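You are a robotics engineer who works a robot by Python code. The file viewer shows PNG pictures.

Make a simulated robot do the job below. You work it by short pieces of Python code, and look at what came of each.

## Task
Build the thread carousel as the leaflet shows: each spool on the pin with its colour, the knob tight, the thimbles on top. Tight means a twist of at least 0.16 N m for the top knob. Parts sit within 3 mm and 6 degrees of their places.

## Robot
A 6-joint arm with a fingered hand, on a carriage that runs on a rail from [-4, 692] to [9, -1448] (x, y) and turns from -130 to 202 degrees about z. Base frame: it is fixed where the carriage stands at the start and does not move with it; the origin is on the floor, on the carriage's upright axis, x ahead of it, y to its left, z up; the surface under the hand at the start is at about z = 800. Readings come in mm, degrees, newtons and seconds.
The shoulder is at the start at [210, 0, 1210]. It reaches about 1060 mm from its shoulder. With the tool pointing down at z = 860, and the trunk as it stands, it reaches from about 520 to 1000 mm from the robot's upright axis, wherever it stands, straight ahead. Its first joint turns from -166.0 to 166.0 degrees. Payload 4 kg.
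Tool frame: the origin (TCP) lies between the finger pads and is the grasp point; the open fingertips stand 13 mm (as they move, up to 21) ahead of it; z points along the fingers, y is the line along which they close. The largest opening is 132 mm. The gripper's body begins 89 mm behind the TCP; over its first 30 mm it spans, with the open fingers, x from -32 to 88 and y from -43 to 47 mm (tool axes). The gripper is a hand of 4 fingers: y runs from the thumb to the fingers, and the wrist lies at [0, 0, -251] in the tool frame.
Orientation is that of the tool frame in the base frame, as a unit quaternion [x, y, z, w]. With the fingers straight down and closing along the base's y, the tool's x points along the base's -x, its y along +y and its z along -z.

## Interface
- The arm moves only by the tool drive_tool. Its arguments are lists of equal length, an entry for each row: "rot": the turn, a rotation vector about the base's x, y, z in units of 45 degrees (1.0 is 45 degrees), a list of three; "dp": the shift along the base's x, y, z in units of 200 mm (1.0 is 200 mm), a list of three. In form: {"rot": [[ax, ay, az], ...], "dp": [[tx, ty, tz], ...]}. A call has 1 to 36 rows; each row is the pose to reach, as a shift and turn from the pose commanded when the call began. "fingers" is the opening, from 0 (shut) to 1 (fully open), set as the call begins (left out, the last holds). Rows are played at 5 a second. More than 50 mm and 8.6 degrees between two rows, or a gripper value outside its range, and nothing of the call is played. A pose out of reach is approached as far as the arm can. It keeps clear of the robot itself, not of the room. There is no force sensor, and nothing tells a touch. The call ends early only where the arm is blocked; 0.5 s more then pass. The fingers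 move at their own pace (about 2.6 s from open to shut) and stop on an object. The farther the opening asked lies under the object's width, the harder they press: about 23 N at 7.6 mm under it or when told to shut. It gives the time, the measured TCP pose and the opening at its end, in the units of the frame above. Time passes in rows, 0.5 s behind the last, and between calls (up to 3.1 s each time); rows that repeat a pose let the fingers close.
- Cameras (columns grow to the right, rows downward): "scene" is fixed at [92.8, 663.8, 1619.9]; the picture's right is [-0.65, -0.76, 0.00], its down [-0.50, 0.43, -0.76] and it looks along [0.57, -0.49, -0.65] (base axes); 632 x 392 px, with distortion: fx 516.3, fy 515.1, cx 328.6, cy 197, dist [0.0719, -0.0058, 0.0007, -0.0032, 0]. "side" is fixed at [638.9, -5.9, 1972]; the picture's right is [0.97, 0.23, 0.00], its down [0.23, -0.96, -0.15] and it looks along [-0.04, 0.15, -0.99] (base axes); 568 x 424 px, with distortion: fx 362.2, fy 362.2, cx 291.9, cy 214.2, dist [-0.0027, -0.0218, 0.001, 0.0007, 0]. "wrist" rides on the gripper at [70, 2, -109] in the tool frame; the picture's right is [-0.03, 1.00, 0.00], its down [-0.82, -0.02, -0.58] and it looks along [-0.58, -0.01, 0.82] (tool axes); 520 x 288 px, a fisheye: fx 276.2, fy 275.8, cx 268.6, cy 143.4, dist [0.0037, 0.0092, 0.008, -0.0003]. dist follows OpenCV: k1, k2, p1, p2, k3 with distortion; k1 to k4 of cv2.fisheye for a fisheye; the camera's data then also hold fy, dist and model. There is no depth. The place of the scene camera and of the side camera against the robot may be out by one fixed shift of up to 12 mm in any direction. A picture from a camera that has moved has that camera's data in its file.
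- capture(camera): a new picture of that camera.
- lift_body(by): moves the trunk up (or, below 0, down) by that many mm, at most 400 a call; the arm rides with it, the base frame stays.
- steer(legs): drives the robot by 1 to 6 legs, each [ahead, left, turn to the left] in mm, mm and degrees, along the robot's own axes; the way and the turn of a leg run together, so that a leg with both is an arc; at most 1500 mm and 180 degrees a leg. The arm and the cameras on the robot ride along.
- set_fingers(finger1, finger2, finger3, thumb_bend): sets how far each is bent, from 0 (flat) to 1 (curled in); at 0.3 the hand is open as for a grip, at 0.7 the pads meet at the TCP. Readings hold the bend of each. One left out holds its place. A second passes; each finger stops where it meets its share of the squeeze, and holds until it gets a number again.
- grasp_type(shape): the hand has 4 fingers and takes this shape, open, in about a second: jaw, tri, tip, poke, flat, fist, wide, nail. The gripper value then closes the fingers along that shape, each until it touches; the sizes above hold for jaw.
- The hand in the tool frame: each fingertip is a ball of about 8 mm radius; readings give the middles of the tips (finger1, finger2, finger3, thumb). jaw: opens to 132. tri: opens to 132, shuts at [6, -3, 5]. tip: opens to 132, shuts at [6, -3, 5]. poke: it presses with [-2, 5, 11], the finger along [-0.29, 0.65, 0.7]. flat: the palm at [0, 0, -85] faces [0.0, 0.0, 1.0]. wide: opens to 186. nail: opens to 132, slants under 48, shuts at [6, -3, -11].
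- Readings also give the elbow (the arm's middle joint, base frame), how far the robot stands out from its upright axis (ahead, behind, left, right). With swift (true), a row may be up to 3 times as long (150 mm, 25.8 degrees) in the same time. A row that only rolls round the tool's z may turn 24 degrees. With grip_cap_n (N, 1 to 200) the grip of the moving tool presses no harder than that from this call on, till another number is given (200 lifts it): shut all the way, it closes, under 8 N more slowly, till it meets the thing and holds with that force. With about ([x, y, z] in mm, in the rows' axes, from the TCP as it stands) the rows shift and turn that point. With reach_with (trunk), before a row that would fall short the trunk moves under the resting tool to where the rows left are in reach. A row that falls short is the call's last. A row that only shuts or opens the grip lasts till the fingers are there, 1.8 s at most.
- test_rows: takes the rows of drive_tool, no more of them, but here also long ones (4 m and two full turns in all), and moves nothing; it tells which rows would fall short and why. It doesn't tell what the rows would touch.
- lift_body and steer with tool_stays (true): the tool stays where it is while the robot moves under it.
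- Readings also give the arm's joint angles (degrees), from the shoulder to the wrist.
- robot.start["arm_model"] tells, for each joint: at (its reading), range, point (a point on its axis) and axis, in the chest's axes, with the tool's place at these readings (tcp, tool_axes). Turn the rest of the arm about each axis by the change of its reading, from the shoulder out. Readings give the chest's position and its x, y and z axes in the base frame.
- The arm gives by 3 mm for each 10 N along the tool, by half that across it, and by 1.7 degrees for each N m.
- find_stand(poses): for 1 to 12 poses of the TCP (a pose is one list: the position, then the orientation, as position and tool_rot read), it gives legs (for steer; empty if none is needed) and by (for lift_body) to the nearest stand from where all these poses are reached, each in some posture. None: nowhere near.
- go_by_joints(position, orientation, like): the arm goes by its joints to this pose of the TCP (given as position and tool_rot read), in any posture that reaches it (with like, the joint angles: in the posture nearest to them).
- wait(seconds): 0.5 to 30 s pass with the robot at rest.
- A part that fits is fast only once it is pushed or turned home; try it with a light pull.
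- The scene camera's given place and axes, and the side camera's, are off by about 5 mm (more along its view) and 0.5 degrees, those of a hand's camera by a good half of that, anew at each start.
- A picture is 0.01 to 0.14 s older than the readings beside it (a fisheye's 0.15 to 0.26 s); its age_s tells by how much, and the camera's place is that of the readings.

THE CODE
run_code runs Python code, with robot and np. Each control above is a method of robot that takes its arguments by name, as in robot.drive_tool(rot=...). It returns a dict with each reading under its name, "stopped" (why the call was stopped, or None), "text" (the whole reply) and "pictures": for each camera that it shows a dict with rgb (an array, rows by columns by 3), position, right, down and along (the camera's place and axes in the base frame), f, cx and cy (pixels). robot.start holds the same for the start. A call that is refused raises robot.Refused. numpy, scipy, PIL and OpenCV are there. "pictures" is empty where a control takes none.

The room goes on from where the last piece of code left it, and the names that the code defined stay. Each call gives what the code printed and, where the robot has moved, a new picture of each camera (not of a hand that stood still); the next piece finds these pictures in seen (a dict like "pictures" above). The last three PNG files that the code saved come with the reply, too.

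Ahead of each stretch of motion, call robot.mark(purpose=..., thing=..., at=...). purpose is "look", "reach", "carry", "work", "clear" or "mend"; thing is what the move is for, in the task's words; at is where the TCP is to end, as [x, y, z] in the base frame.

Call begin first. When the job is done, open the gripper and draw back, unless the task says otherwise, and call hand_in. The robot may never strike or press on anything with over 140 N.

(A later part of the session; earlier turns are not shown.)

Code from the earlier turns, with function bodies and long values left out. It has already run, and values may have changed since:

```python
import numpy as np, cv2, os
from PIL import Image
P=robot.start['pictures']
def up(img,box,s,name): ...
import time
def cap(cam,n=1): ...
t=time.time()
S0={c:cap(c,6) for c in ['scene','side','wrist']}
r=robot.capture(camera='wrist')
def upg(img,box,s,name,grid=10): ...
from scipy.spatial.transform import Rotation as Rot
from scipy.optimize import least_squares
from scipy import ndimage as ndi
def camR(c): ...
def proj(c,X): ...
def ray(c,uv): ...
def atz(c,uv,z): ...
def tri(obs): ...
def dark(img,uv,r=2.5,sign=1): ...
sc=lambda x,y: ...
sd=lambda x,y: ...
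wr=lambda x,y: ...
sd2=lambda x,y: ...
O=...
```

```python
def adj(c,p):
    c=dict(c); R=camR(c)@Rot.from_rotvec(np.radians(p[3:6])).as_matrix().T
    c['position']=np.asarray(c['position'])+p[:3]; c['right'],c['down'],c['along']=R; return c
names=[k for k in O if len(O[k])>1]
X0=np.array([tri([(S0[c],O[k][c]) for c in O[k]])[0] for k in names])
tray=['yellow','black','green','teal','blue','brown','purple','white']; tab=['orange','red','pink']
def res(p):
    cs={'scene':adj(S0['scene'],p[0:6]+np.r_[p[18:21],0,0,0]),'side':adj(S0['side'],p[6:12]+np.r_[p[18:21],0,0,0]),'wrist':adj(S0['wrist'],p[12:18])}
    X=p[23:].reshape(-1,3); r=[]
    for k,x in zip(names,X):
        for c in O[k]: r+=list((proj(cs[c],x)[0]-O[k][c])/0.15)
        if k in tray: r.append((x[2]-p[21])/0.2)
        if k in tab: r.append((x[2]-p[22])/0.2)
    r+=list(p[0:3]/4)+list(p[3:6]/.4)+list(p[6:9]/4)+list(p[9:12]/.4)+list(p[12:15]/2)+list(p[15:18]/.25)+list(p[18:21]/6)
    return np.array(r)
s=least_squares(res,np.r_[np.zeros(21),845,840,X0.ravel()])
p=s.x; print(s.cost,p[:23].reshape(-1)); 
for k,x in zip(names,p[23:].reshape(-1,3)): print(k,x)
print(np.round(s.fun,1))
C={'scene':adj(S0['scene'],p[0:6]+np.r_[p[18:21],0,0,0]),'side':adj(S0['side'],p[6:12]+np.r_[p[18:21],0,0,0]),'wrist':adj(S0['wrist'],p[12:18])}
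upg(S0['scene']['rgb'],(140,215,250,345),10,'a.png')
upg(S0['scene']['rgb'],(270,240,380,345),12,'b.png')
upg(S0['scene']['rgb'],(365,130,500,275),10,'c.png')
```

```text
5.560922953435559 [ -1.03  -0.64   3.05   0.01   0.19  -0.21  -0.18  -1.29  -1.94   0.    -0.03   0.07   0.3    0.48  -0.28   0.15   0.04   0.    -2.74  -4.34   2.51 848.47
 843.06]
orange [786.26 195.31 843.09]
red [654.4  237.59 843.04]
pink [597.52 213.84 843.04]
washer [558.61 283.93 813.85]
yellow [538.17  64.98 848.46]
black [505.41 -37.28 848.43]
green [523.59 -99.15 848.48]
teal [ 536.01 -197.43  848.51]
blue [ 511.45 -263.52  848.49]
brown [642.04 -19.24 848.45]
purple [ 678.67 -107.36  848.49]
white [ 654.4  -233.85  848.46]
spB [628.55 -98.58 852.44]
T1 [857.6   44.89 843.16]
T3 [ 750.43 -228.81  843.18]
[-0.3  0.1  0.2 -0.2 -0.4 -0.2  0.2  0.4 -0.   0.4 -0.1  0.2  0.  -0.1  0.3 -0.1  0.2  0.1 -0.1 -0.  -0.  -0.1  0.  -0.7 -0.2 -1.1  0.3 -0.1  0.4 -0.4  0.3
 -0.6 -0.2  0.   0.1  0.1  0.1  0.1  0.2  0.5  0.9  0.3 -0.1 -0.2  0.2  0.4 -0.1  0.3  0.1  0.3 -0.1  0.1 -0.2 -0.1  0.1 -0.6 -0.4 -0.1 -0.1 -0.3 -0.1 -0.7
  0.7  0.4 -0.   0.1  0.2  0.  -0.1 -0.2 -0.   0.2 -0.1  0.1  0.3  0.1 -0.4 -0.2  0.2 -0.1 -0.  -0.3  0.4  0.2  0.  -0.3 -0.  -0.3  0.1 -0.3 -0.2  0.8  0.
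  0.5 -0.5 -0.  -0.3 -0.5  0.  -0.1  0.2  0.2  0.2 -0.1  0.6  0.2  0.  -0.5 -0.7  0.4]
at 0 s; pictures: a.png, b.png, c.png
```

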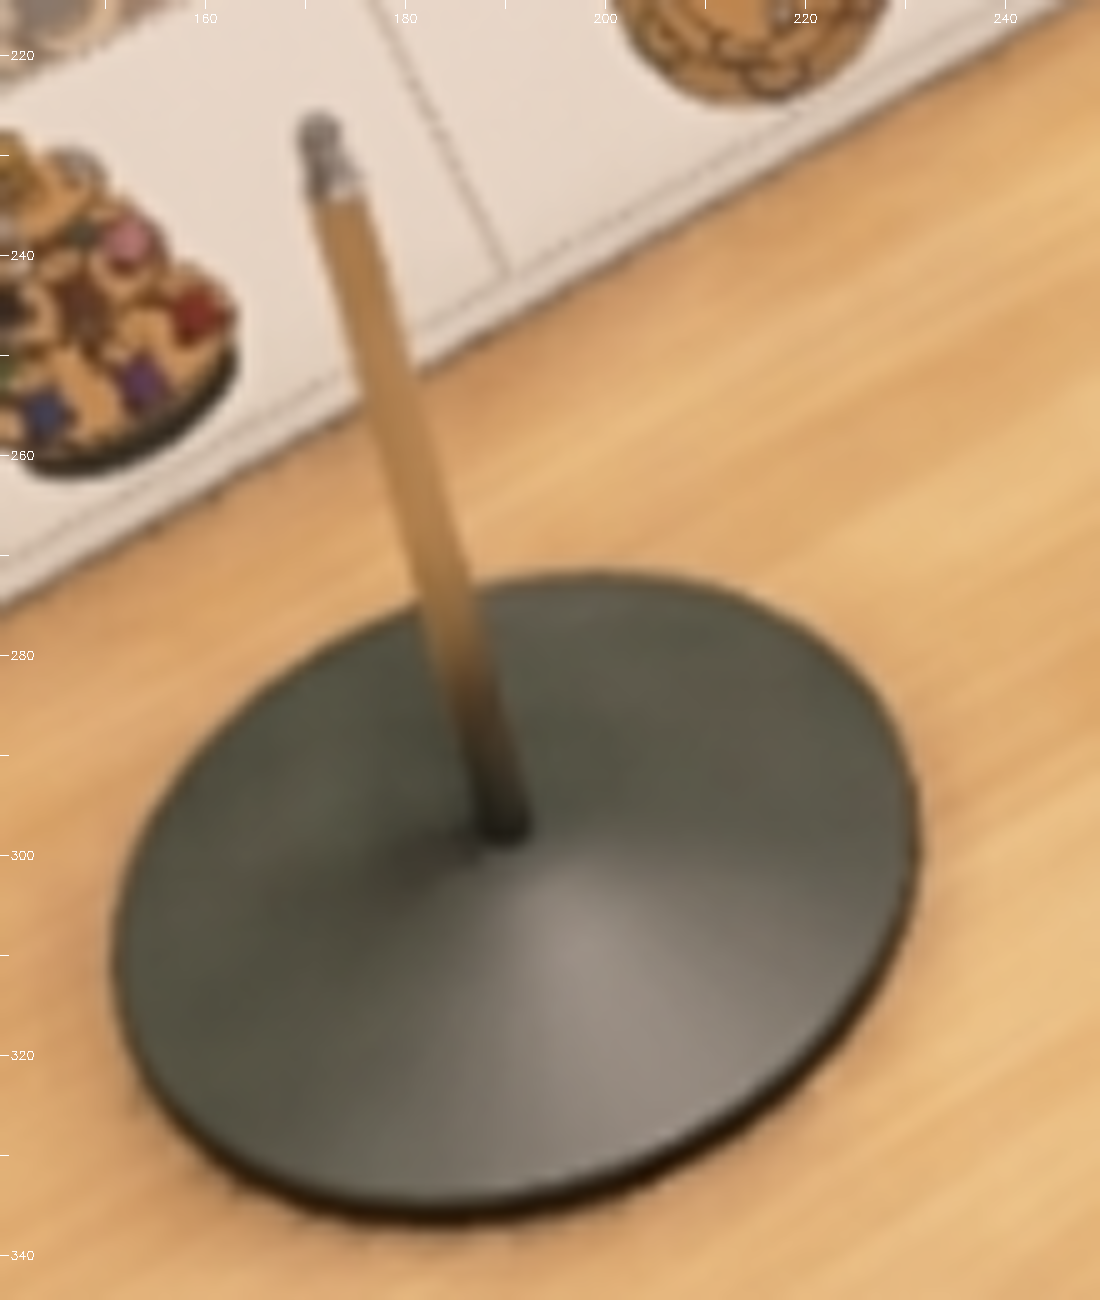

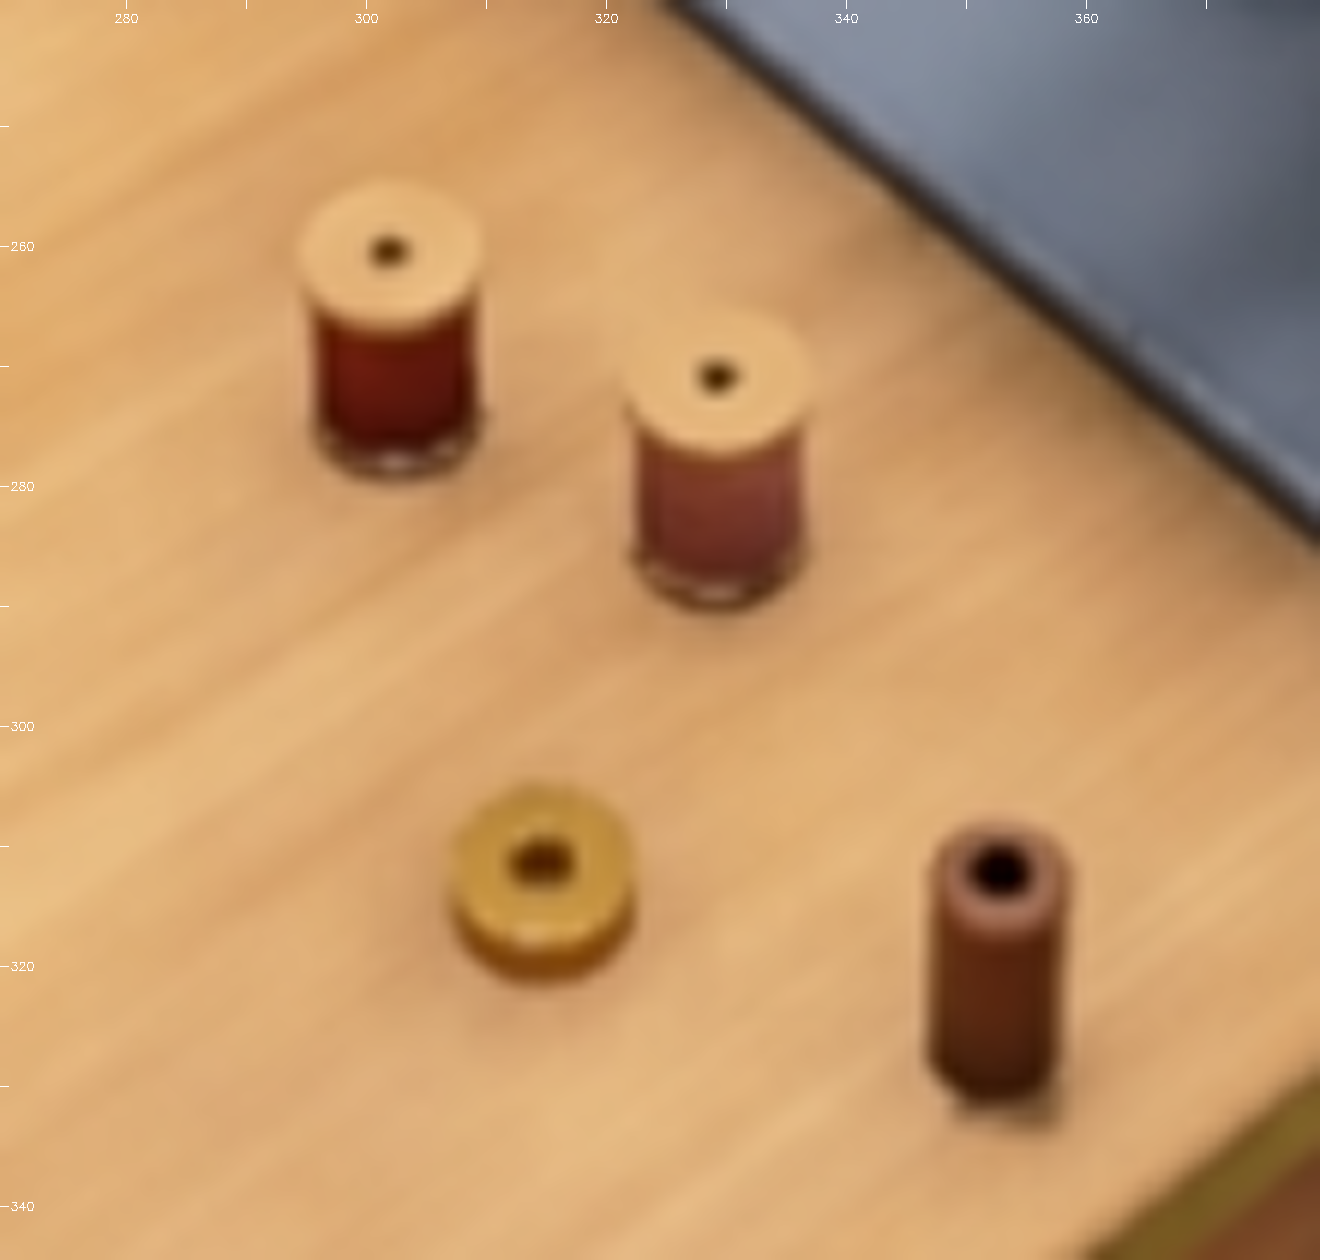

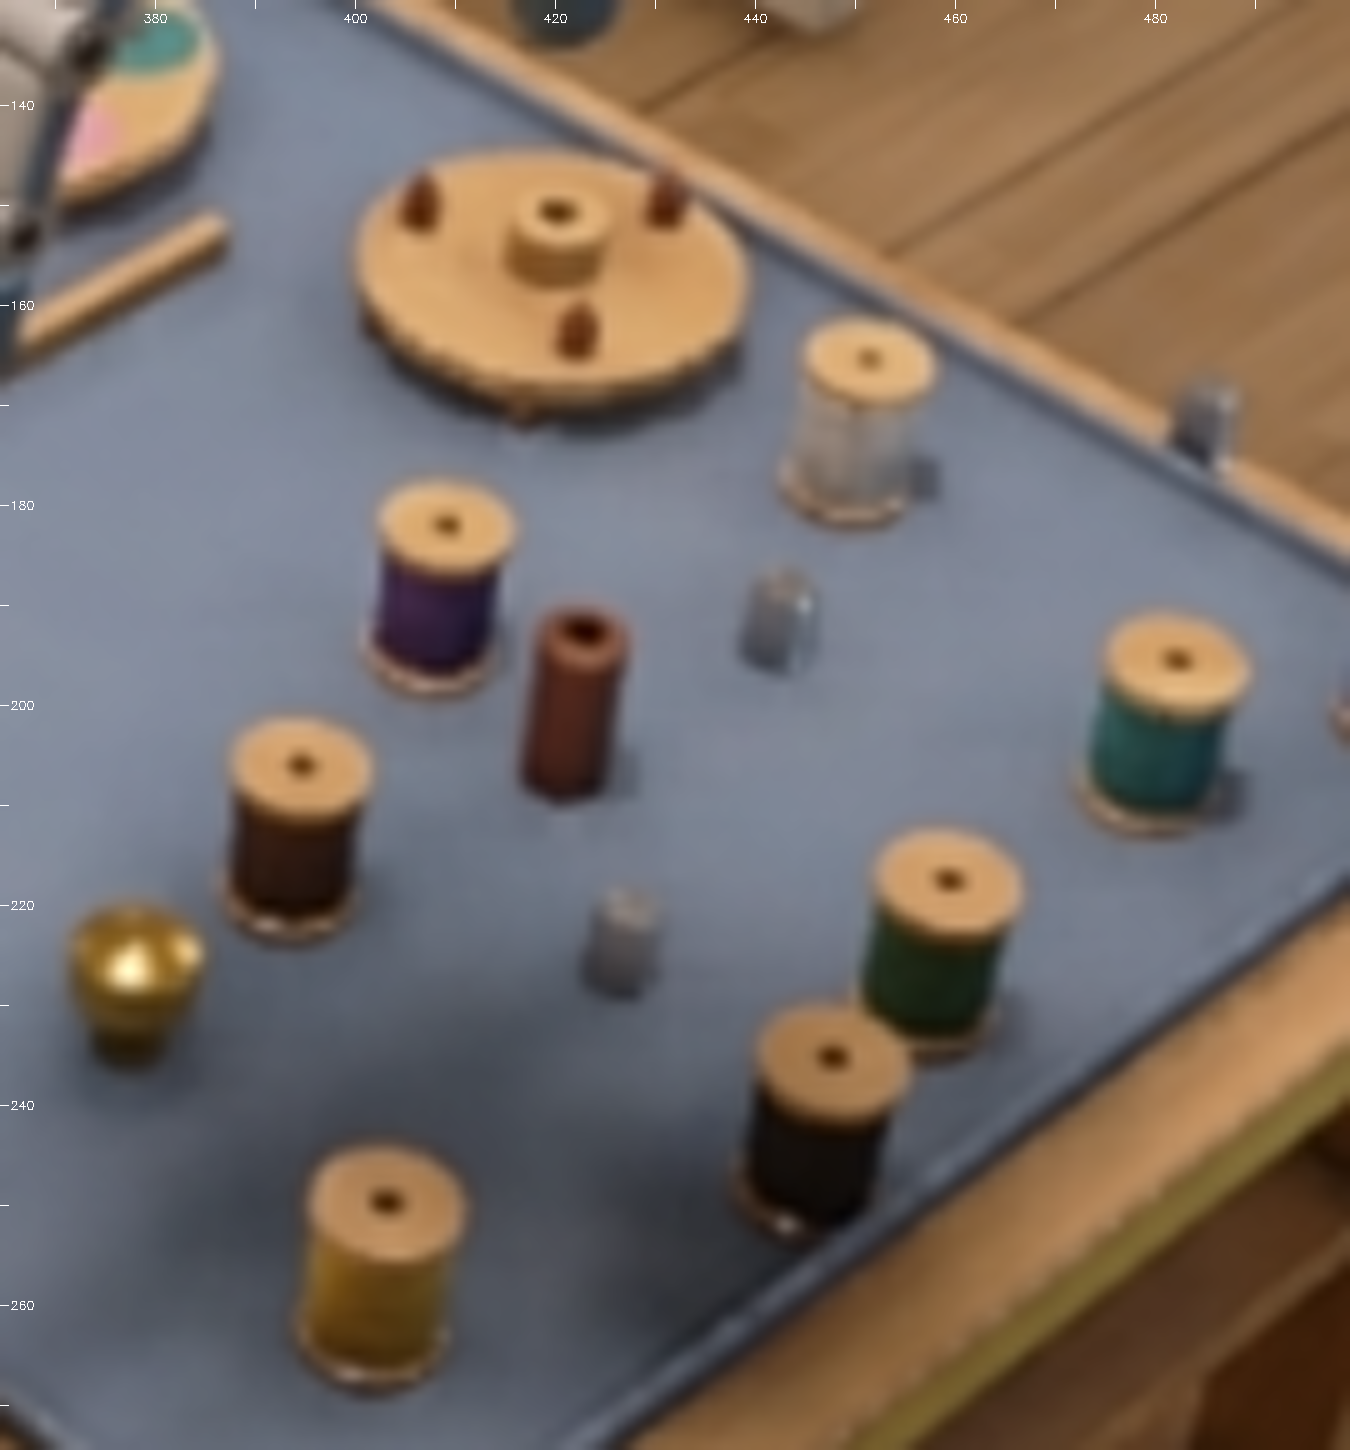

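```python
W={k:x.copy() for k,x in zip(names,p[23:].reshape(-1,3))}
A=lambda x,y:(140+(x+.5)/10-.5,215+(y+.5)/10-.5)
B=lambda x,y:(270+(x+.5)/12-.5,240+(y+.5)/12-.5)
Cc=lambda x,y:(365+(x+.5)/10-.5,130+(y+.5)/10-.5)
print('post top',tri([(C['scene'],A(318,128)),(C['side'],sd2(837,143))]))
print('post foot',tri([(C['scene'],A(502,828)),(C['side'],sd2(750,324))]))
print('knob',tri([(C['scene'],Cc(137,958)),(C['side'],sd(631,332)),(C['wrist'],wr(702,146))]))
print('th1',tri([(C['scene'],Cc(630,903)),(C['side'],sd(456,522)),(C['wrist'],wr(487,48))]))
print('th2',tri([(C['scene'],Cc(786,582)),(C['side'],sd(502,805)),(C['wrist'],wr(312,171))]))
print('th3',tri([(C['scene'],Cc(1213,392)),(C['side'],sd(385,1136)),(C['wrist'],wr(125,178))]))
for nm,a,b,w in [('red',(400,463),(979,413),(730,419)),('purple',(266,481),(1074,306),(831,462)),('blue',(180,415),(1217,337),(833,544)),('green',(227,337),(1266,478),(749,581)),('yellow',(354,323),(1171,586),(658,548)),('orange',(440,382),(1026,555),(642,468))]:
    print(nm,tri([(C['scene'],sc(*a)),(C['side'],sd(*b)),(C['wrist'],wr(*w))]))
print('tablecorner',tri([(C['scene'],sc(1440,520)),(C['side'],sd(60,1062))]))
print('traycorner',tri([(C['scene'],sc(62,420)),(C['side'],sd(1332,288))]))
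def circ(c,r,n=48,R=np.eye(3)):
    t=np.linspace(0,2*np.pi,n+1); return np.asarray(c)+np.c_[r*np.cos(t),r*np.sin(t),0*t]@R.T
def over(c,curves,box,s,name=None,col=(0,255,0)):
    x0,y0,x1,y1=[int(b) for b in box]; H,Wd=c['rgb'].shape[:2]; x0=max(x0,0);y0=max(y0,0);x1=min(x1,Wd);y1=min(y1,H)
    im=cv2.resize(c['rgb'][y0:y1,x0:x1],None,fx=s,fy=s,interpolation=cv2.INTER_CUBIC).copy()
    for cu in curves:
        uv=(proj(c,cu)-[x0,y0]+.5)*s-.5
        if len(uv)==1: cv2.drawMarker(im,tuple(int(round(a)) for a in uv[0]),col,cv2.MARKER_CROSS,9,1)
        else: cv2.polylines(im,[np.round(uv*16).astype(np.int32)],False,col,1,cv2.LINE_AA,4)
    g=10 if s>=5 else 20
    for x in range((x0//g+1)*g,x1,g):
        X=int((x-x0+.5)*s); cv2.line(im,(X,0),(X,8),(255,255,255),1)
        if x%(2*g)==0: cv2.putText(im,str(x),(X-12,22),0,0.4,(255,255,255),1)
    for y in range((y0//g+1)*g,y1,g):
        Y=int((y-y0+.5)*s); cv2.line(im,(0,Y),(8,Y),(255,255,255),1)
        if y%(2*g)==0: cv2.putText(im,str(y),(10,Y+4),0,0.4,(255,255,255),1)
    if name: Image.fromarray(im).save(name)
    return im
def cyl(top,r,h): return [circ(top,r),circ(np.asarray(top)-[0,0,h],r)]
W['spA']=atz(C['scene'],O['spA']['scene'],847); print(W['spA'])
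cv=[]
for k in tray+tab: cv+=cyl(W[k],16,40)
cv+=cyl(W['washer'],15,11)+cyl(W['spA'],10.5,44)+cyl(W['spB'],10.5,44)+[circ(W['washer'],5.5),circ(W['spA'],5.5),circ(W['red'],3)]
over(C['scene'],cv,(270,240,380,345),12,'a.png');over(C['wrist'],cv,(60,0,260,120),7,'b.png')
```

```text
post top (array([ 735.38,  446.09, 1010.5 ]), array([ 0.37,  0.12,  0.52, -0.4 ]))
post foot (array([735.16, 447.62, 824.25]), array([ 0.15,  0.05,  0.22, -0.16]))
knob (array([632.09,  42.11, 834.22]), array([-0.17,  0.03, -0.18, -0.09, -0.1 ,  0.03]))
th1 (array([575.91, -57.56, 829.25]), array([-0.12,  0.12, -0.29, -0.13, -0.1 ,  0.14]))
th2 (array([ 625.16, -170.7 ,  828.83]), array([-0.19,  0.39, -0.28, -0.19, -0.28,  0.28]))
th3 (array([ 609.16, -318.92,  820.55]), array([-0.23,  0.33, -0.41, -0.03, -0.16,  0.29]))
red (array([792.02,  43.87, 827.03]), array([ 0.09,  0.24, -0.16,  0.  , -0.  ,  0.25]))
purple (array([823.39, 100.59, 827.54]), array([ 0.  ,  0.13, -0.12,  0.01, -0.02,  0.14]))
blue (array([888.68, 101.65, 827.87]), array([-0.02,  0.11, -0.15,  0.16,  0.07,  0.13]))
green (array([922.66,  45.84, 826.91]), array([ 0.06,  0.36, -0.15,  0.08, -0.  ,  0.35]))
yellow (array([891.04, -10.77, 826.96]), array([-0.07,  0.02, -0.18,  0.18,  0.09,  0.07]))
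orange (array([826.04, -11.9 , 826.76]), array([ 0.08,  0.21, -0.04, -0.07, -0.06,  0.19]))
tablecorner (array([ 462.2 , -328.84,  797.27]), array([-0.01,  0.  , -0.01,  0.  ]))
traycorner (array([938.51, 137.63, 813.35]), array([-0.09, -0.02, -0.1 ,  0.07]))
[492.71 248.   847.  ]
at 0 s; pictures: a.png, b.png
```

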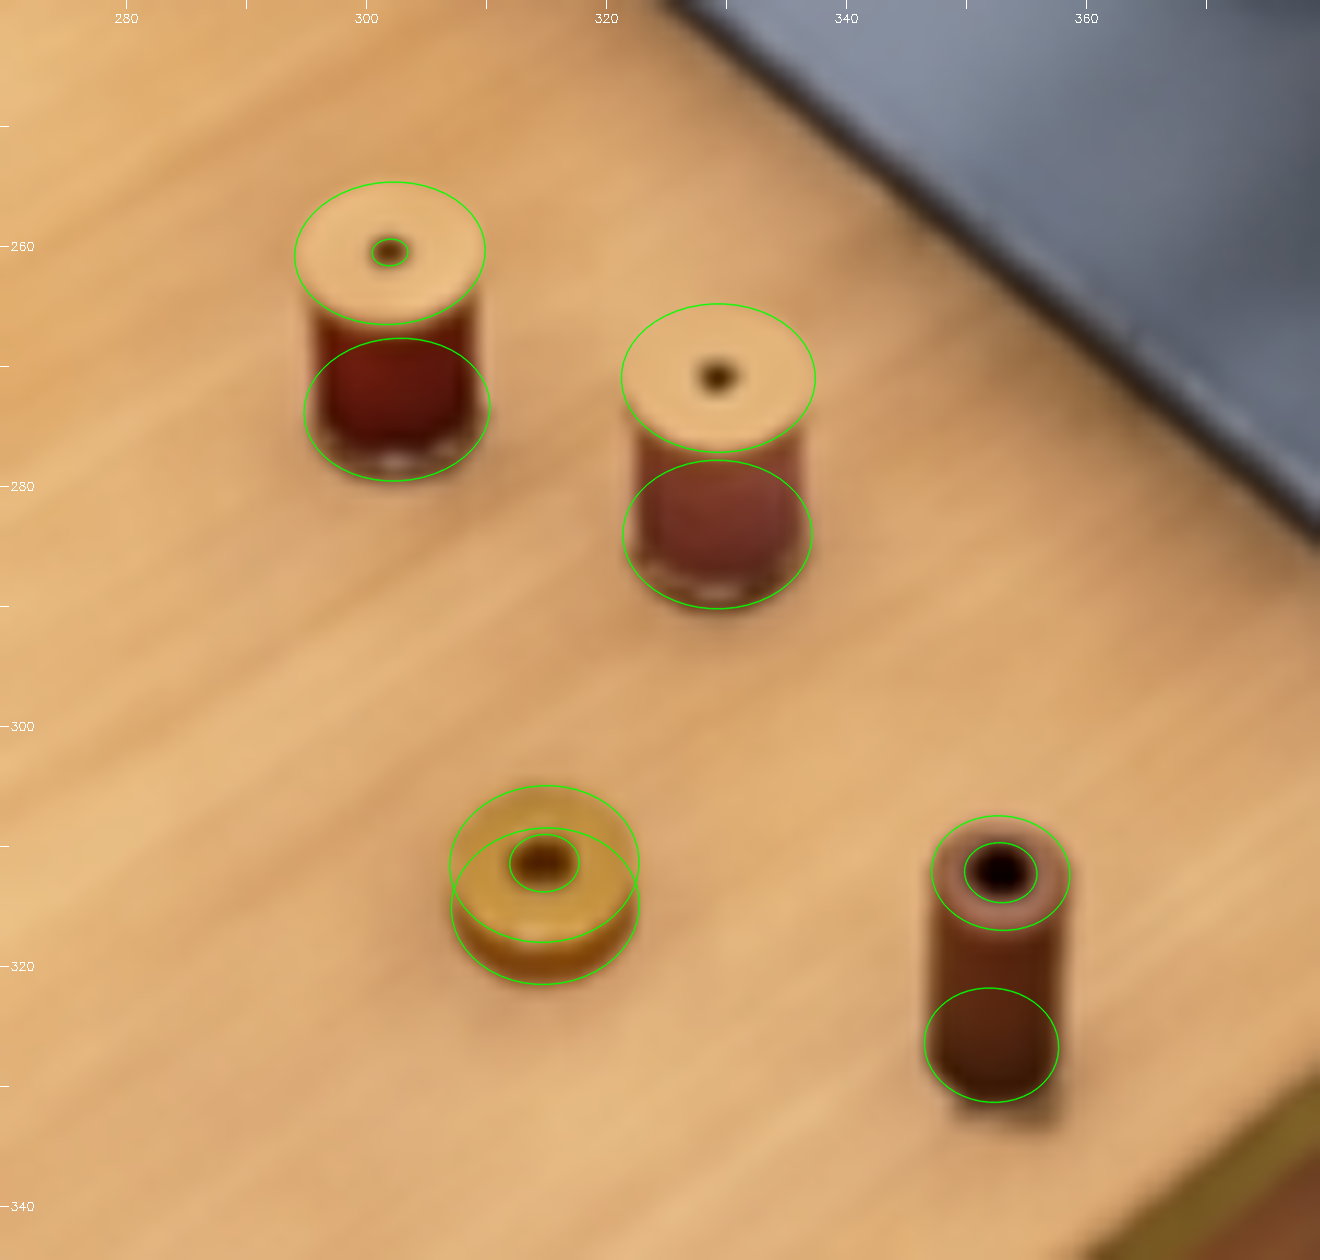

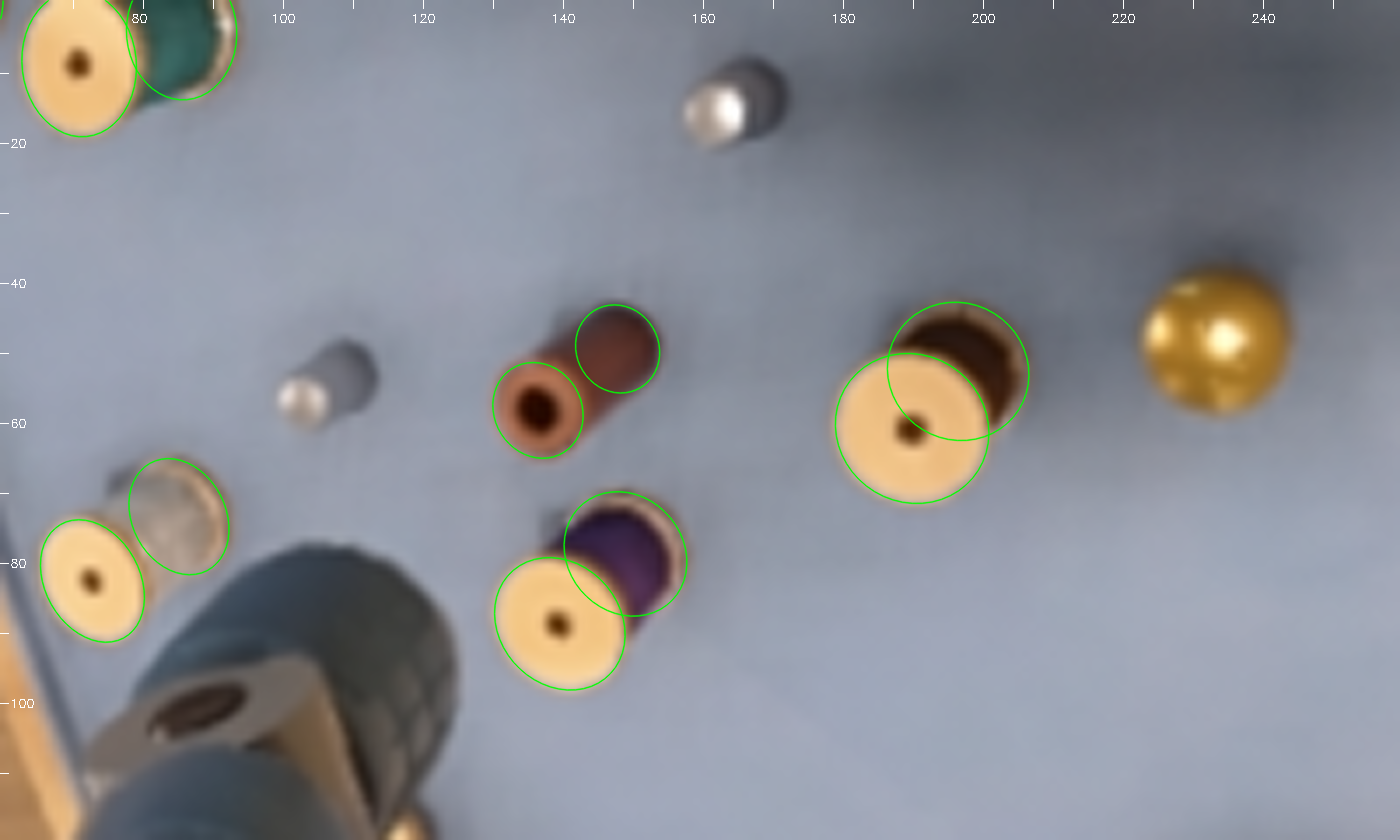

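```python
print([m for m in dir(robot) if not m.startswith('_')])
post=np.array([735.3,446.8])
cv=[circ([*post,812],72),circ([*post,803],72),circ([*post,824],5),circ([*post,1000],5),circ([*post,1011],3)]
cv+=cyl([857.5,44.9,827],86,8)+cyl(W['T1'],13,16)+cyl([*W['T3'][:2],827],52,8)+cyl(W['T3'],13,16)
W['T2']=atz(C['side'],O['T2']['side'],843.2); print(W['T2'])
cv+=cyl([*W['T2'][:2],827],68,8)+cyl(W['T2'],13,16)
a=over(C['scene'],cv,(140,110,450,345),5,'a.png')
over(C['side'],cv,(285,230,405,380),8,'b.png')
tips=np.array(robot.start['fingertips']); Rt=Rot.from_quat(robot.start['tool_rot']).as_matrix(); tw=tips@Rt.T+robot.start['position']
cv2_=cv+[circ(t,8) for t in tw]+[t[None] for t in tw]
over(C['wrist'],cv2_,(0,0,520,288),3,'c.png')
```

```text
['Refused', 'start']
[ 919.28 -181.88  843.2 ]
at 0 s; pictures: a.png, b.png, c.png
```

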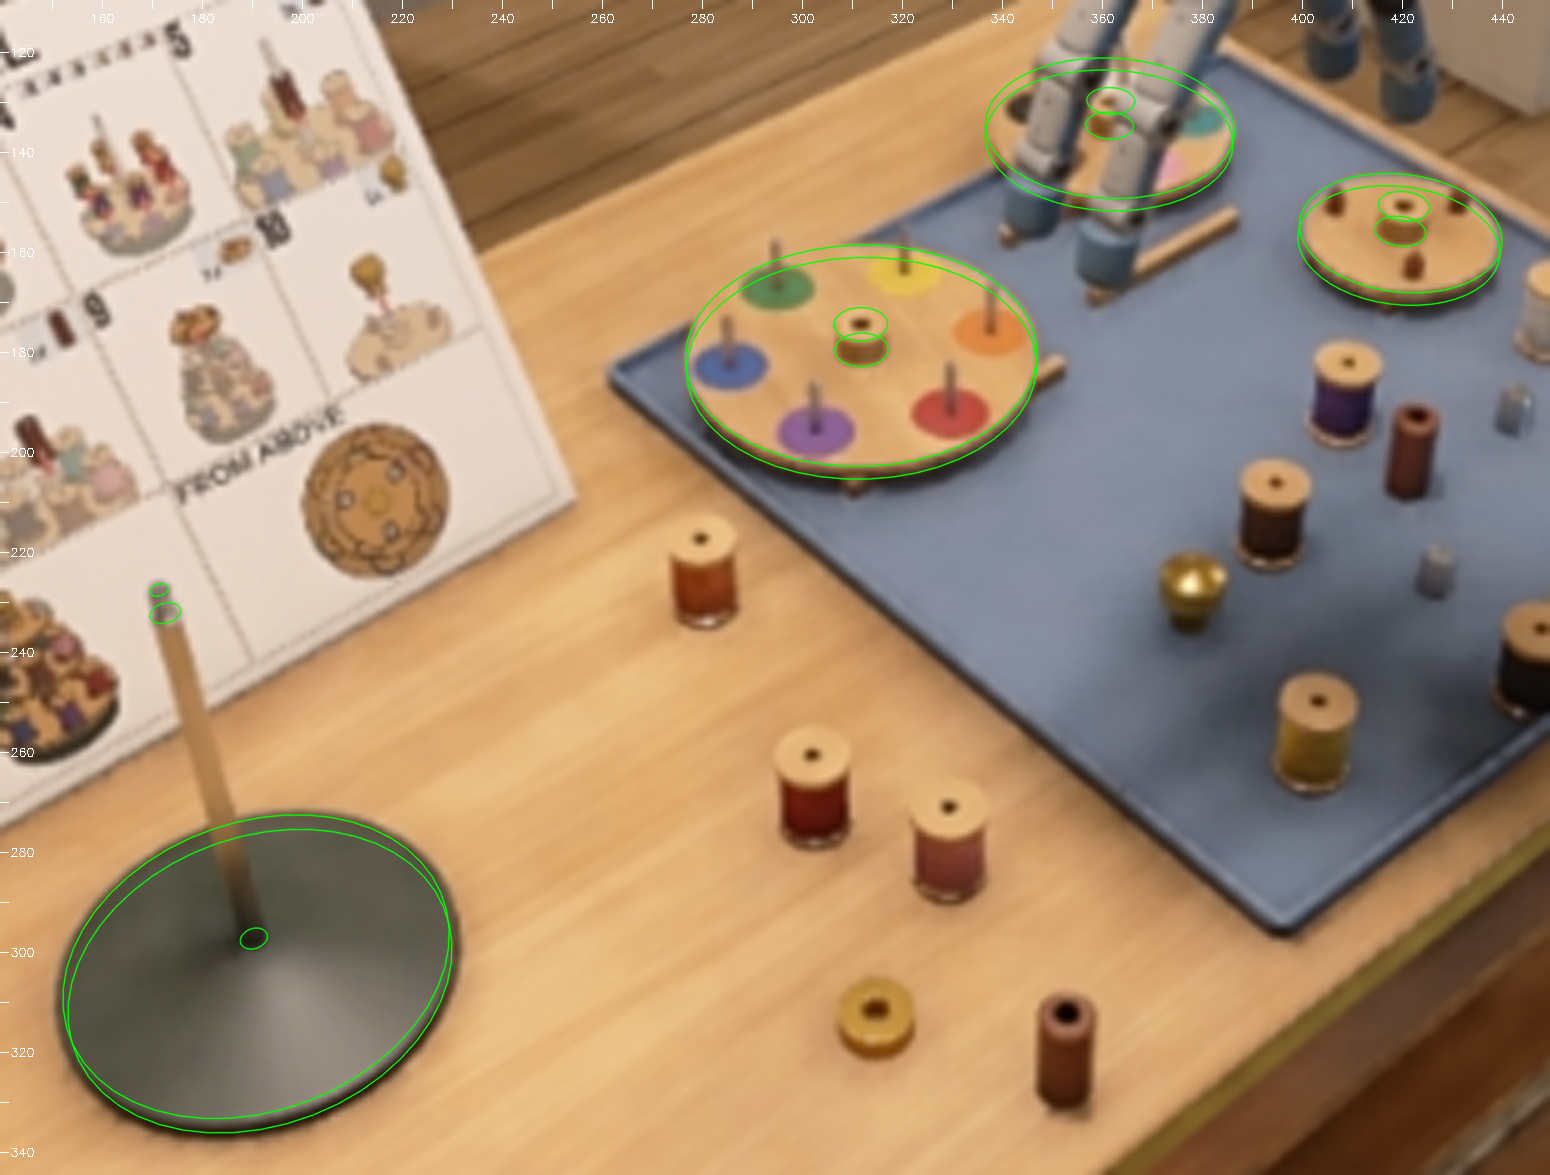

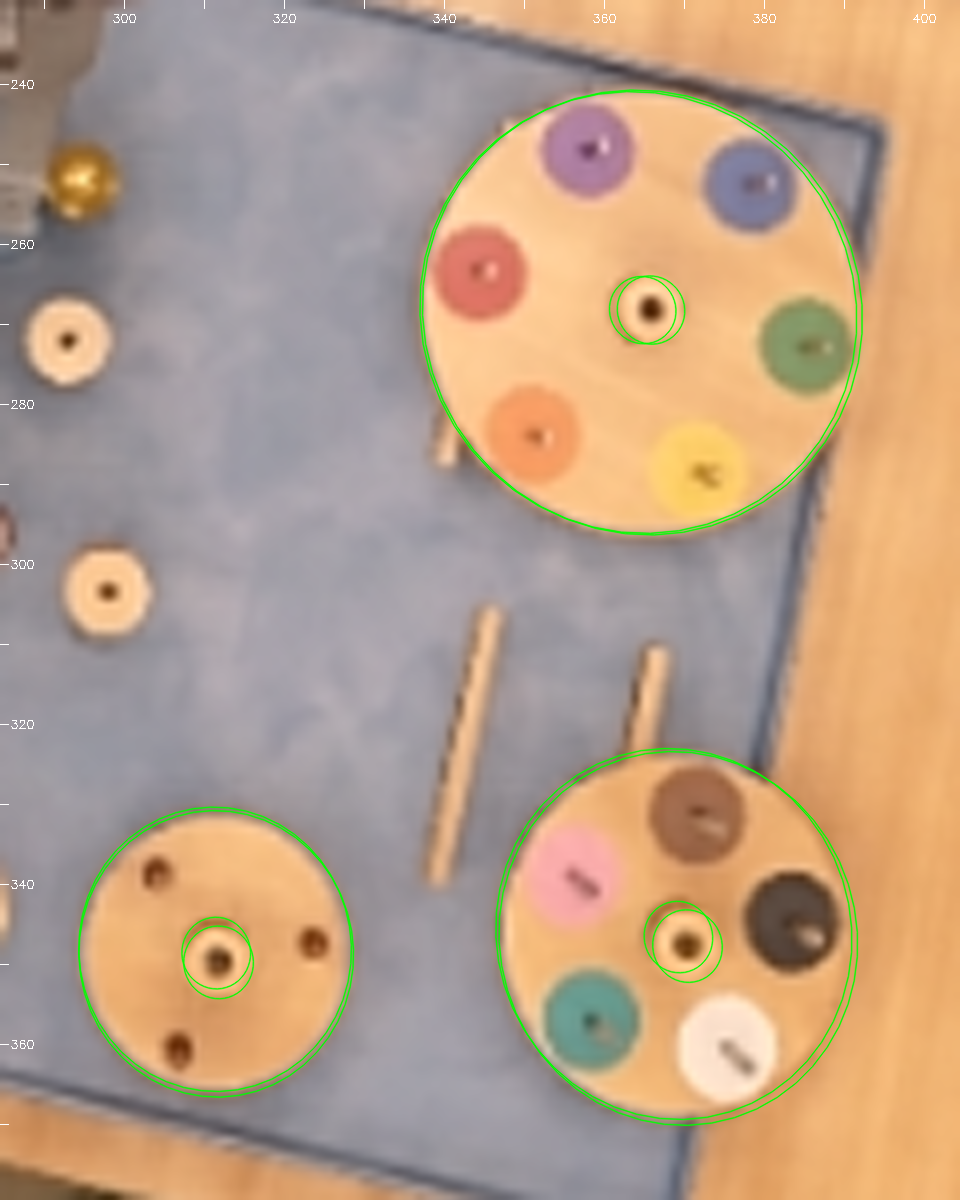

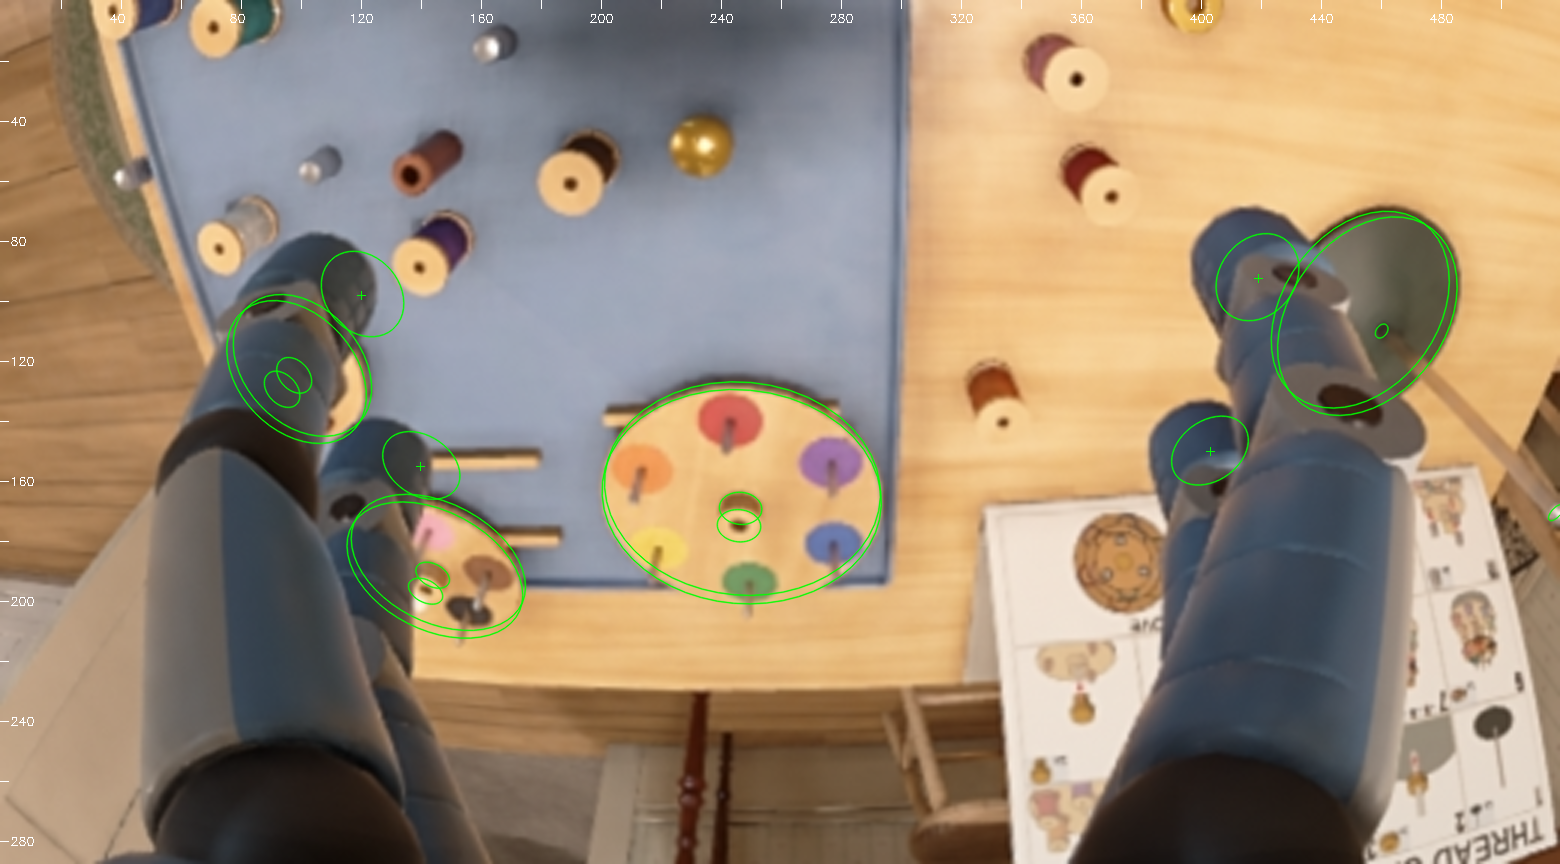

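```python
from scipy.spatial.transform import Slerp
R0=np.diag([-1.,1,-1])
def ori(psi,th=0): return Rot.from_euler('z',psi,degrees=True).as_matrix()@Rot.from_euler('y',-th,degrees=True).as_matrix()@R0
ST=dict(p=np.array([597.6,91.6,1103.0]),R=R0.copy())
def plan(wps,p0=None,Rs=None,acc=14.,wmax=8.0):
    """wps: list of (pos,R,vmax mm/row,blend mm)"""
    p0=ST['p'] if p0 is None else p0; Rs=ST['R'] if Rs is None else Rs
    Ps=[np.array(p0,float)]+[np.array(w[0],float) for w in wps]; RR=[Rs]+[w[1] for w in wps]
    n=len(wps); sl=Slerp(np.arange(n+1),Rot.from_matrix(np.array(RR)))
    K=45./wmax
    L=[max(np.linalg.norm(Ps[i+1]-Ps[i]),K*np.degrees(Rot.from_matrix(RR[i+1]@RR[i].T).magnitude()),1e-6) for i in range(n)]
    cum=np.r_[0,np.cumsum(L)]; s=np.linspace(0,cum[-1],max(int(cum[-1]/0.25),50)); u=np.interp(s,cum,np.arange(n+1))
    pos=np.array([np.interp(s,cum,np.array(Ps)[:,k]) for k in range(3)]).T; rs=sl(u); q=rs.as_quat()
    for i in range(1,n):
        b=min(wps[i-1][3] if len(wps[i-1])>3 else 0,L[i-1]*(.95 if i==1 else .5),L[i]*(.95 if i==n-1 else .5))
        if b<=0: continue
        m=np.abs(s-cum[i])<b; t=((s[m]-cum[i]+b)/(2*b))[:,None]
        a=Ps[i]+(Ps[i-1]-Ps[i])*b/L[i-1]; c=Ps[i]+(Ps[i+1]-Ps[i])*b/L[i]
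        pos[m]=(1-t)**2*a+2*t*(1-t)*Ps[i]+t*t*c
        Ri=Rot.from_matrix(RR[i]); va=(Rot.from_matrix(RR[i-1])*Ri.inv()).as_rotvec()*b/L[i-1]; vc=(Rot.from_matrix(RR[i+1])*Ri.inv()).as_rotvec()*b/L[i]
        q[m]=(Rot.from_rotvec((1-t)**2*va+t*t*vc)*Ri).as_quat()
    rs=Rot.from_quat(q)
    ds=np.maximum(np.maximum(np.linalg.norm(np.diff(pos,axis=0),axis=1),K*np.degrees((rs[1:]*rs[:-1].inv()).magnitude())),1e-9)
    v=np.array([wps[min(int(x),n-1)][2] for x in u],float); v[0]=min(v[0],3); v[-1]=min(v[-1],2)
    for i in range(1,len(v)): v[i]=min(v[i],np.sqrt(v[i-1]**2+2*acc*ds[i-1]))
    for i in range(len(v)-2,-1,-1): v[i]=min(v[i],np.sqrt(v[i+1]**2+2*acc*ds[i]))
    t=np.r_[0,np.cumsum(ds/((v[1:]+v[:-1])/2))]; N=max(int(np.ceil(t[-1]-0.05)),1); tt=np.arange(1,N+1)*t[-1]/N; tt[-1]=t[-1]
    P=np.array([np.interp(tt,t,pos[:,k]) for k in range(3)]).T; Rr=Slerp(t,rs)(tt)
    return P,Rr.as_matrix()
def rows(P,Rr,p0=None,Rs=None):
    p0=ST['p'] if p0 is None else p0; Rs=ST['R'] if Rs is None else Rs
    return dict(dp=((np.array(P)-p0)/200).tolist(),rot=[(np.degrees(Rot.from_matrix(r@Rs.T).as_rotvec())/45).tolist() for r in Rr])
def tcp(pt,R,off): return np.asarray(pt,float)-R@np.asarray(off,float)
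def test(poses):
    r=robot.test_rows(**rows([p for p,_ in poses],[R for _,R in poses])); print(r['text'])
off=[18,0,11]
for psi in [0,-20]:
    R=ori(psi,40); test([(tcp([558.6,284,880],R,off),R),(tcp([558.6,284,812],R,off),R)])
for psi in [0,30,60]:
    R=ori(psi,40); test([(tcp([*post,1030],R,off),R),(tcp([*post,830],R,off),R)])
R=ori(0,40); test([(tcp([857,45,900],R,off),R),(tcp([857,45,835],R,off),R)])
for k in ['black','blue','spA','yellow']:
    R=ori(0,0); test([(W[k]+[0,0,80],R),(W[k],R)])
for q in [(185,0),(1010,37),(1276,650),(378,1158)][1:]: pass
l=lambda x,y:((x+.5)/5-.5,80+(y+.5)/5-.5); l2=lambda x,y:(370+(x+.5)/7-.5,60+(y+.5)/7-.5)
for a,b in [((1012,37),(663,1132)),((1277,650),(77,1138)),((378,1158),(211,306))]:
    print(tri([(C['scene'],l(*a)),(C['side'],l2(*b))]))
```

```text
every row is in reach
fingertips at the last pose, as now bent (base frame): [[554.0, 358.0, 817.0], [582.0, 358.0, 840.0], [582.0, 210.0, 840.0], [554.0, 210.0, 817.0]]
every row is in reach
fingertips at the last pose, as now bent (base frame): [[580.0, 355.0, 817.0], [606.0, 345.0, 840.0], [555.0, 206.0, 840.0], [529.0, 216.0, 817.0]]
every row is in reach
fingertips at the last pose, as now bent (base frame): [[731.0, 521.0, 835.0], [759.0, 521.0, 858.0], [759.0, 373.0, 858.0], [731.0, 373.0, 835.0]]
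every row is in reach
fingertips at the last pose, as now bent (base frame): [[695.0, 509.0, 835.0], [719.0, 523.0, 858.0], [793.0, 394.0, 858.0], [769.0, 381.0, 835.0]]
would fall short: row 1, 2 (row 1: joint 6 at its end (1 is at the shoulder); short by 53.0 mm and 11.0 degrees; another posture of the arm reaches the last pose; with reach_with the robot looks for a place from which the rows are in reach)
fingertips at the last pose, as now bent (base frame): [[669.0, 480.0, 835.0], [683.0, 504.0, 858.0], [811.0, 430.0, 858.0], [797.0, 406.0, 835.0]]
would fall short: row 1, 2 (row 1: the arm can't take that pose from this posture; short by 134.0 mm and 16.0 degrees; another posture of the arm reaches the last pose; with reach_with the robot looks for a place from which the rows are in reach)
fingertips at the last pose, as now bent (base frame): [[853.0, 119.0, 840.0], [880.0, 119.0, 863.0], [880.0, -29.0, 863.0], [853.0, -29.0, 840.0]]
would fall short: row 1, 2 (row 1: joint 3 at its end (1 is at the shoulder); short by 31.0 mm and 0.0 degrees; another posture of the arm reaches the last pose; with reach_with the robot looks for a place from which the rows are in reach)
fingertips at the last pose, as now bent (base frame): [[487.0, 36.0, 843.0], [523.0, 36.0, 843.0], [523.0, -112.0, 843.0], [487.0, -112.0, 843.0]]
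every row is in reach
fingertips at the last pose, as now bent (base frame): [[493.0, -190.0, 843.0], [529.0, -190.0, 843.0], [529.0, -338.0, 843.0], [493.0, -338.0, 843.0]]
every row is in reach
fingertips at the last pose, as now bent (base frame): [[474.0, 322.0, 842.0], [510.0, 322.0, 842.0], [510.0, 174.0, 842.0], [474.0, 174.0, 842.0]]
every row is in reach
fingertips at the last pose, as now bent (base frame): [[520.0, 139.0, 843.0], [556.0, 139.0, 843.0], [556.0, -9.0, 843.0], [520.0, -9.0, 843.0]]
(array([1030.52,  205.73, 1064.91]), array([-0.74, -0.25, -0.71,  0.57]))
(array([879.38, 201.38, 805.7 ]), array([-0.46, -0.12, -0.55,  0.36]))
(array([861.83, 618.83, 807.51]), array([-0.15, -0.06, -0.22,  0.19]))
at 0 s; pictures: scene, wrist, side
```

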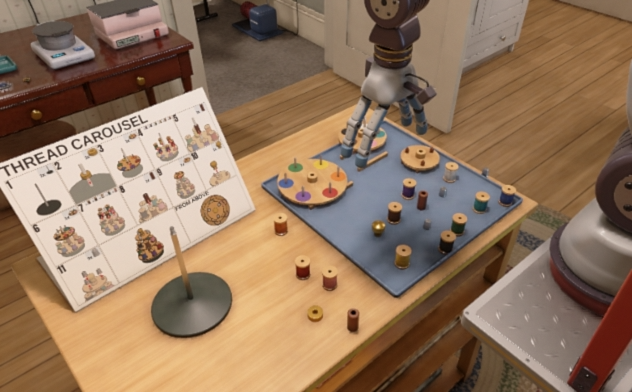

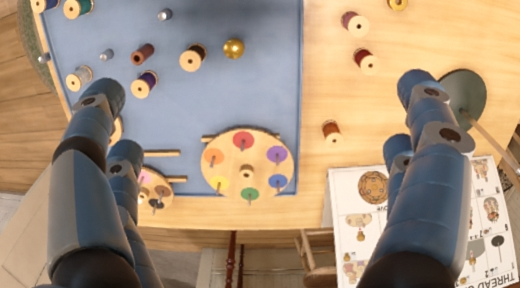

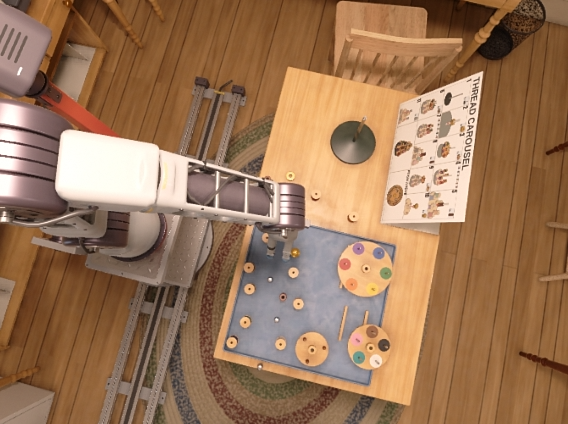

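```python
AM=robot.start['arm_model']; JI=[0,1,3,4,5,6]
Jp=np.array(AM['point'])[JI]; Ja=np.array(AM['axis'])[JI]; Ja/=np.linalg.norm(Ja,axis=1)[:,None]; Jq=np.array(AM['at'])[JI]; Jr=np.array(AM['range'])[JI]
CH=dict(p=np.array([210.4,0,1210.4]))
def fk(q,chest=None):
    R=np.eye(3); t=np.zeros(3)
    for i in range(6):
        Ri=Rot.from_rotvec(Ja[i]*np.radians(q[i]-Jq[i])).as_matrix(); t=t+R@(Jp[i]-Ri@Jp[i]); R=R@Ri
    return R@np.array(AM['tcp'])+t+(CH['p'] if chest is None else chest), R@np.array(AM['tool_axes']).T
def ik(p,R,q0,chest=None):
    def f(q):
        a,b=fk(q,chest); return np.r_[a-p,200*Rot.from_matrix(b@R.T).as_rotvec()]
    s=least_squares(f,q0,method='lm'); return s.x,np.linalg.norm(s.fun)
ST['q']=Jq.copy()
def chk(P,Rr,q0=None,chest=None,v=True):
    q=ST['q'] if q0 is None else q0; Q=[]; E=[]
    for p_,R_ in zip(P,Rr):
        q,e=ik(p_,R_,q,chest); Q.append(q); E.append(e)
    Q=np.array(Q); st=np.abs(np.diff(np.vstack([ST['q'] if q0 is None else q0,Q]),axis=0)).max(0)
    bad=((Q<Jr[:,0]+1)|(Q>Jr[:,1]-1)).any() or max(E)>.5
    if v: print('n',len(P),'BAD' if bad else 'ok','min',Q.min(0).round(),'max',Q.max(0).round(),'step',st.round(),'end',Q[-1].round())
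    return Q,bad
def wp(pt,psi,th,off,v=45,b=0):
    R=ori(psi,th); return (tcp(pt,R,off),R,v,b)
for a,b,c in [(90,90,90),(75,90,60),(-20,-20,-45),(-45,-30,-60),(0,0,-45),(100,110,90)]:
    print(a,b,c)
    P_,R_=plan([wp([558.6,284,880],a,40,off),wp([558.6,284,812],a,40,off)]); Q,_=chk(P_,R_)
    P2,R2=plan([wp([558.6,284,900],a,40,off,45,40),wp([*post,1040],b,40,off),wp([*post,830],b,40,off)],P_[-1],R_[-1]); Q,_=chk(P2,R2,Q[-1])
    P3,R3=plan([wp([857,45,950],c,40,off,45,40),wp([857,45,835],c,40,off)],P2[-1],R2[-1]); Q,_=chk(P3,R3,Q[-1])
```

```text
90 90 90
n 17 BAD min [ -20.   12.  129.    1.   15. -280.] max [-14.  58. 141. 118.  43. -78.] step [ 1.  5.  2. 24.  6. 31.] end [ -20.   58.  130.  118.   43. -280.]
n 16 BAD min [ -29.   39.   90.   64.   34. -279.] max [ -20.   64.  134.  117.   43. -202.] step [ 2.  6.  7.  8.  2. 11.] end [ -29.   64.   90.   84.   34. -227.]
n 15 BAD min [ -28.   55.   77.   48.   35. -228.] max [  10.   68.   95.   83.   59. -221.] step [4. 4. 4. 4. 4. 2.] end [  10.   68.   77.   50.   55. -227.]
75 90 60
n 15 BAD min [ -24.   12.  129.    1.   11. -283.] max [-14.  58. 143. 138.  49. -78.] step [ 1.  6.  3. 37.  7. 44.] end [ -24.   58.  135.  138.   49. -283.]
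n 16 BAD min [ -29.   38.   90.   64.   32. -283.] max [ -24.   64.  139.  138.   48. -202.] step [ 1.  6.  8. 13.  5. 13.] end [ -29.   64.   90.   84.   34. -227.]
n 15 BAD min [ -28.   49.   91.   73.   34. -233.] max [   9.   63.  103.   86.   39. -221.] step [4. 5. 3. 3. 1. 4.] end [   9.   61.   95.   82.   37. -233.]
-20 -20 -45
n 11 ok min [ -59.   12.  126. -106.   15.  -74.] max [-15.  58. 139.  -1.  41.  96.] step [ 8.  8.  5. 38.  9. 49.] end [ -59.   58.  126. -106.   41.   96.]
n 16 ok min [ -59.   41.   84. -105.   39.   24.] max [-53.  66. 130. -56.  47.  95.] step [ 1.  5.  8.  7.  3. 11.] end [-53.  66.  84. -70.  41.  42.]
n 15 ok min [-52.  48.  85. -92.  34.  43.] max [-16.  65. 104. -71.  41.  57.] step [4. 4. 4. 5. 1. 5.] end [-16.  60.  99. -92.  34.  57.]
-45 -30 -60
n 12 ok min [-59.  12. 115. -70.  22. -73.] max [-15.  59. 136.  -1.  44.  82.] step [ 7.  7.  6. 21.  6. 33.] end [-59.  59. 115. -70.  42.  82.]
n 16 ok min [-59.  45.  77. -69.  42.  26.] max [-53.  68. 119. -51.  56.  81.] step [1. 5. 7. 3. 2. 8.] end [-53.  68.  77. -60.  48.  41.]
n 15 ok min [-53.  51.  79. -71.  41.  40.] max [-17.  68.  97. -60.  47.  50.] step [4. 4. 4. 3. 1. 4.] end [-17.  63.  91. -71.  41.  50.]
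0 0 -45
n 11 ok min [ -56.   12.  130. -134.   11.  -75.] max [-14.  58. 143.  -1.  47. 103.] step [ 7.  8.  4. 65. 11. 72.] end [ -56.   58.  134. -134.   47.  103.]
n 16 ok min [ -56.   38.   94. -133.   30.   21.] max [-50.  62. 138. -71.  47. 102.] step [ 1.  6.  7. 10.  4. 13.] end [-50.  62.  94. -98.  30.  52.]
n 15 ok min [-50.  48.  95. -98.  30.  43.] max [-16.  62. 107. -81.  35.  57.] step [4. 5. 3. 4. 1. 5.] end [-16.  60.  99. -92.  34.  57.]
100 110 90
n 18 BAD min [ -19.   12.  126.    1.   18. -275.] max [-13.  58. 139. 103.  41. -79.] step [ 1.  5.  3. 18.  5. 24.] end [ -19.   58.  126.  103.   41. -275.]
n 16 BAD min [ -28.   42.   78.   51.   39. -274.] max [ -19.   68.  129.  103.   55. -206.] step [ 2.  5.  9.  9.  4. 11.] end [ -28.   68.   78.   61.   47. -221.]
n 15 BAD min [ -27.   56.   77.   48.   47. -227.] max [  10.   68.   89.   61.   59. -221.] step [4. 4. 3. 2. 2. 2.] end [  10.   68.   77.   50.   55. -227.]
at 0 s; pictures: none, as the robot has not moved
```

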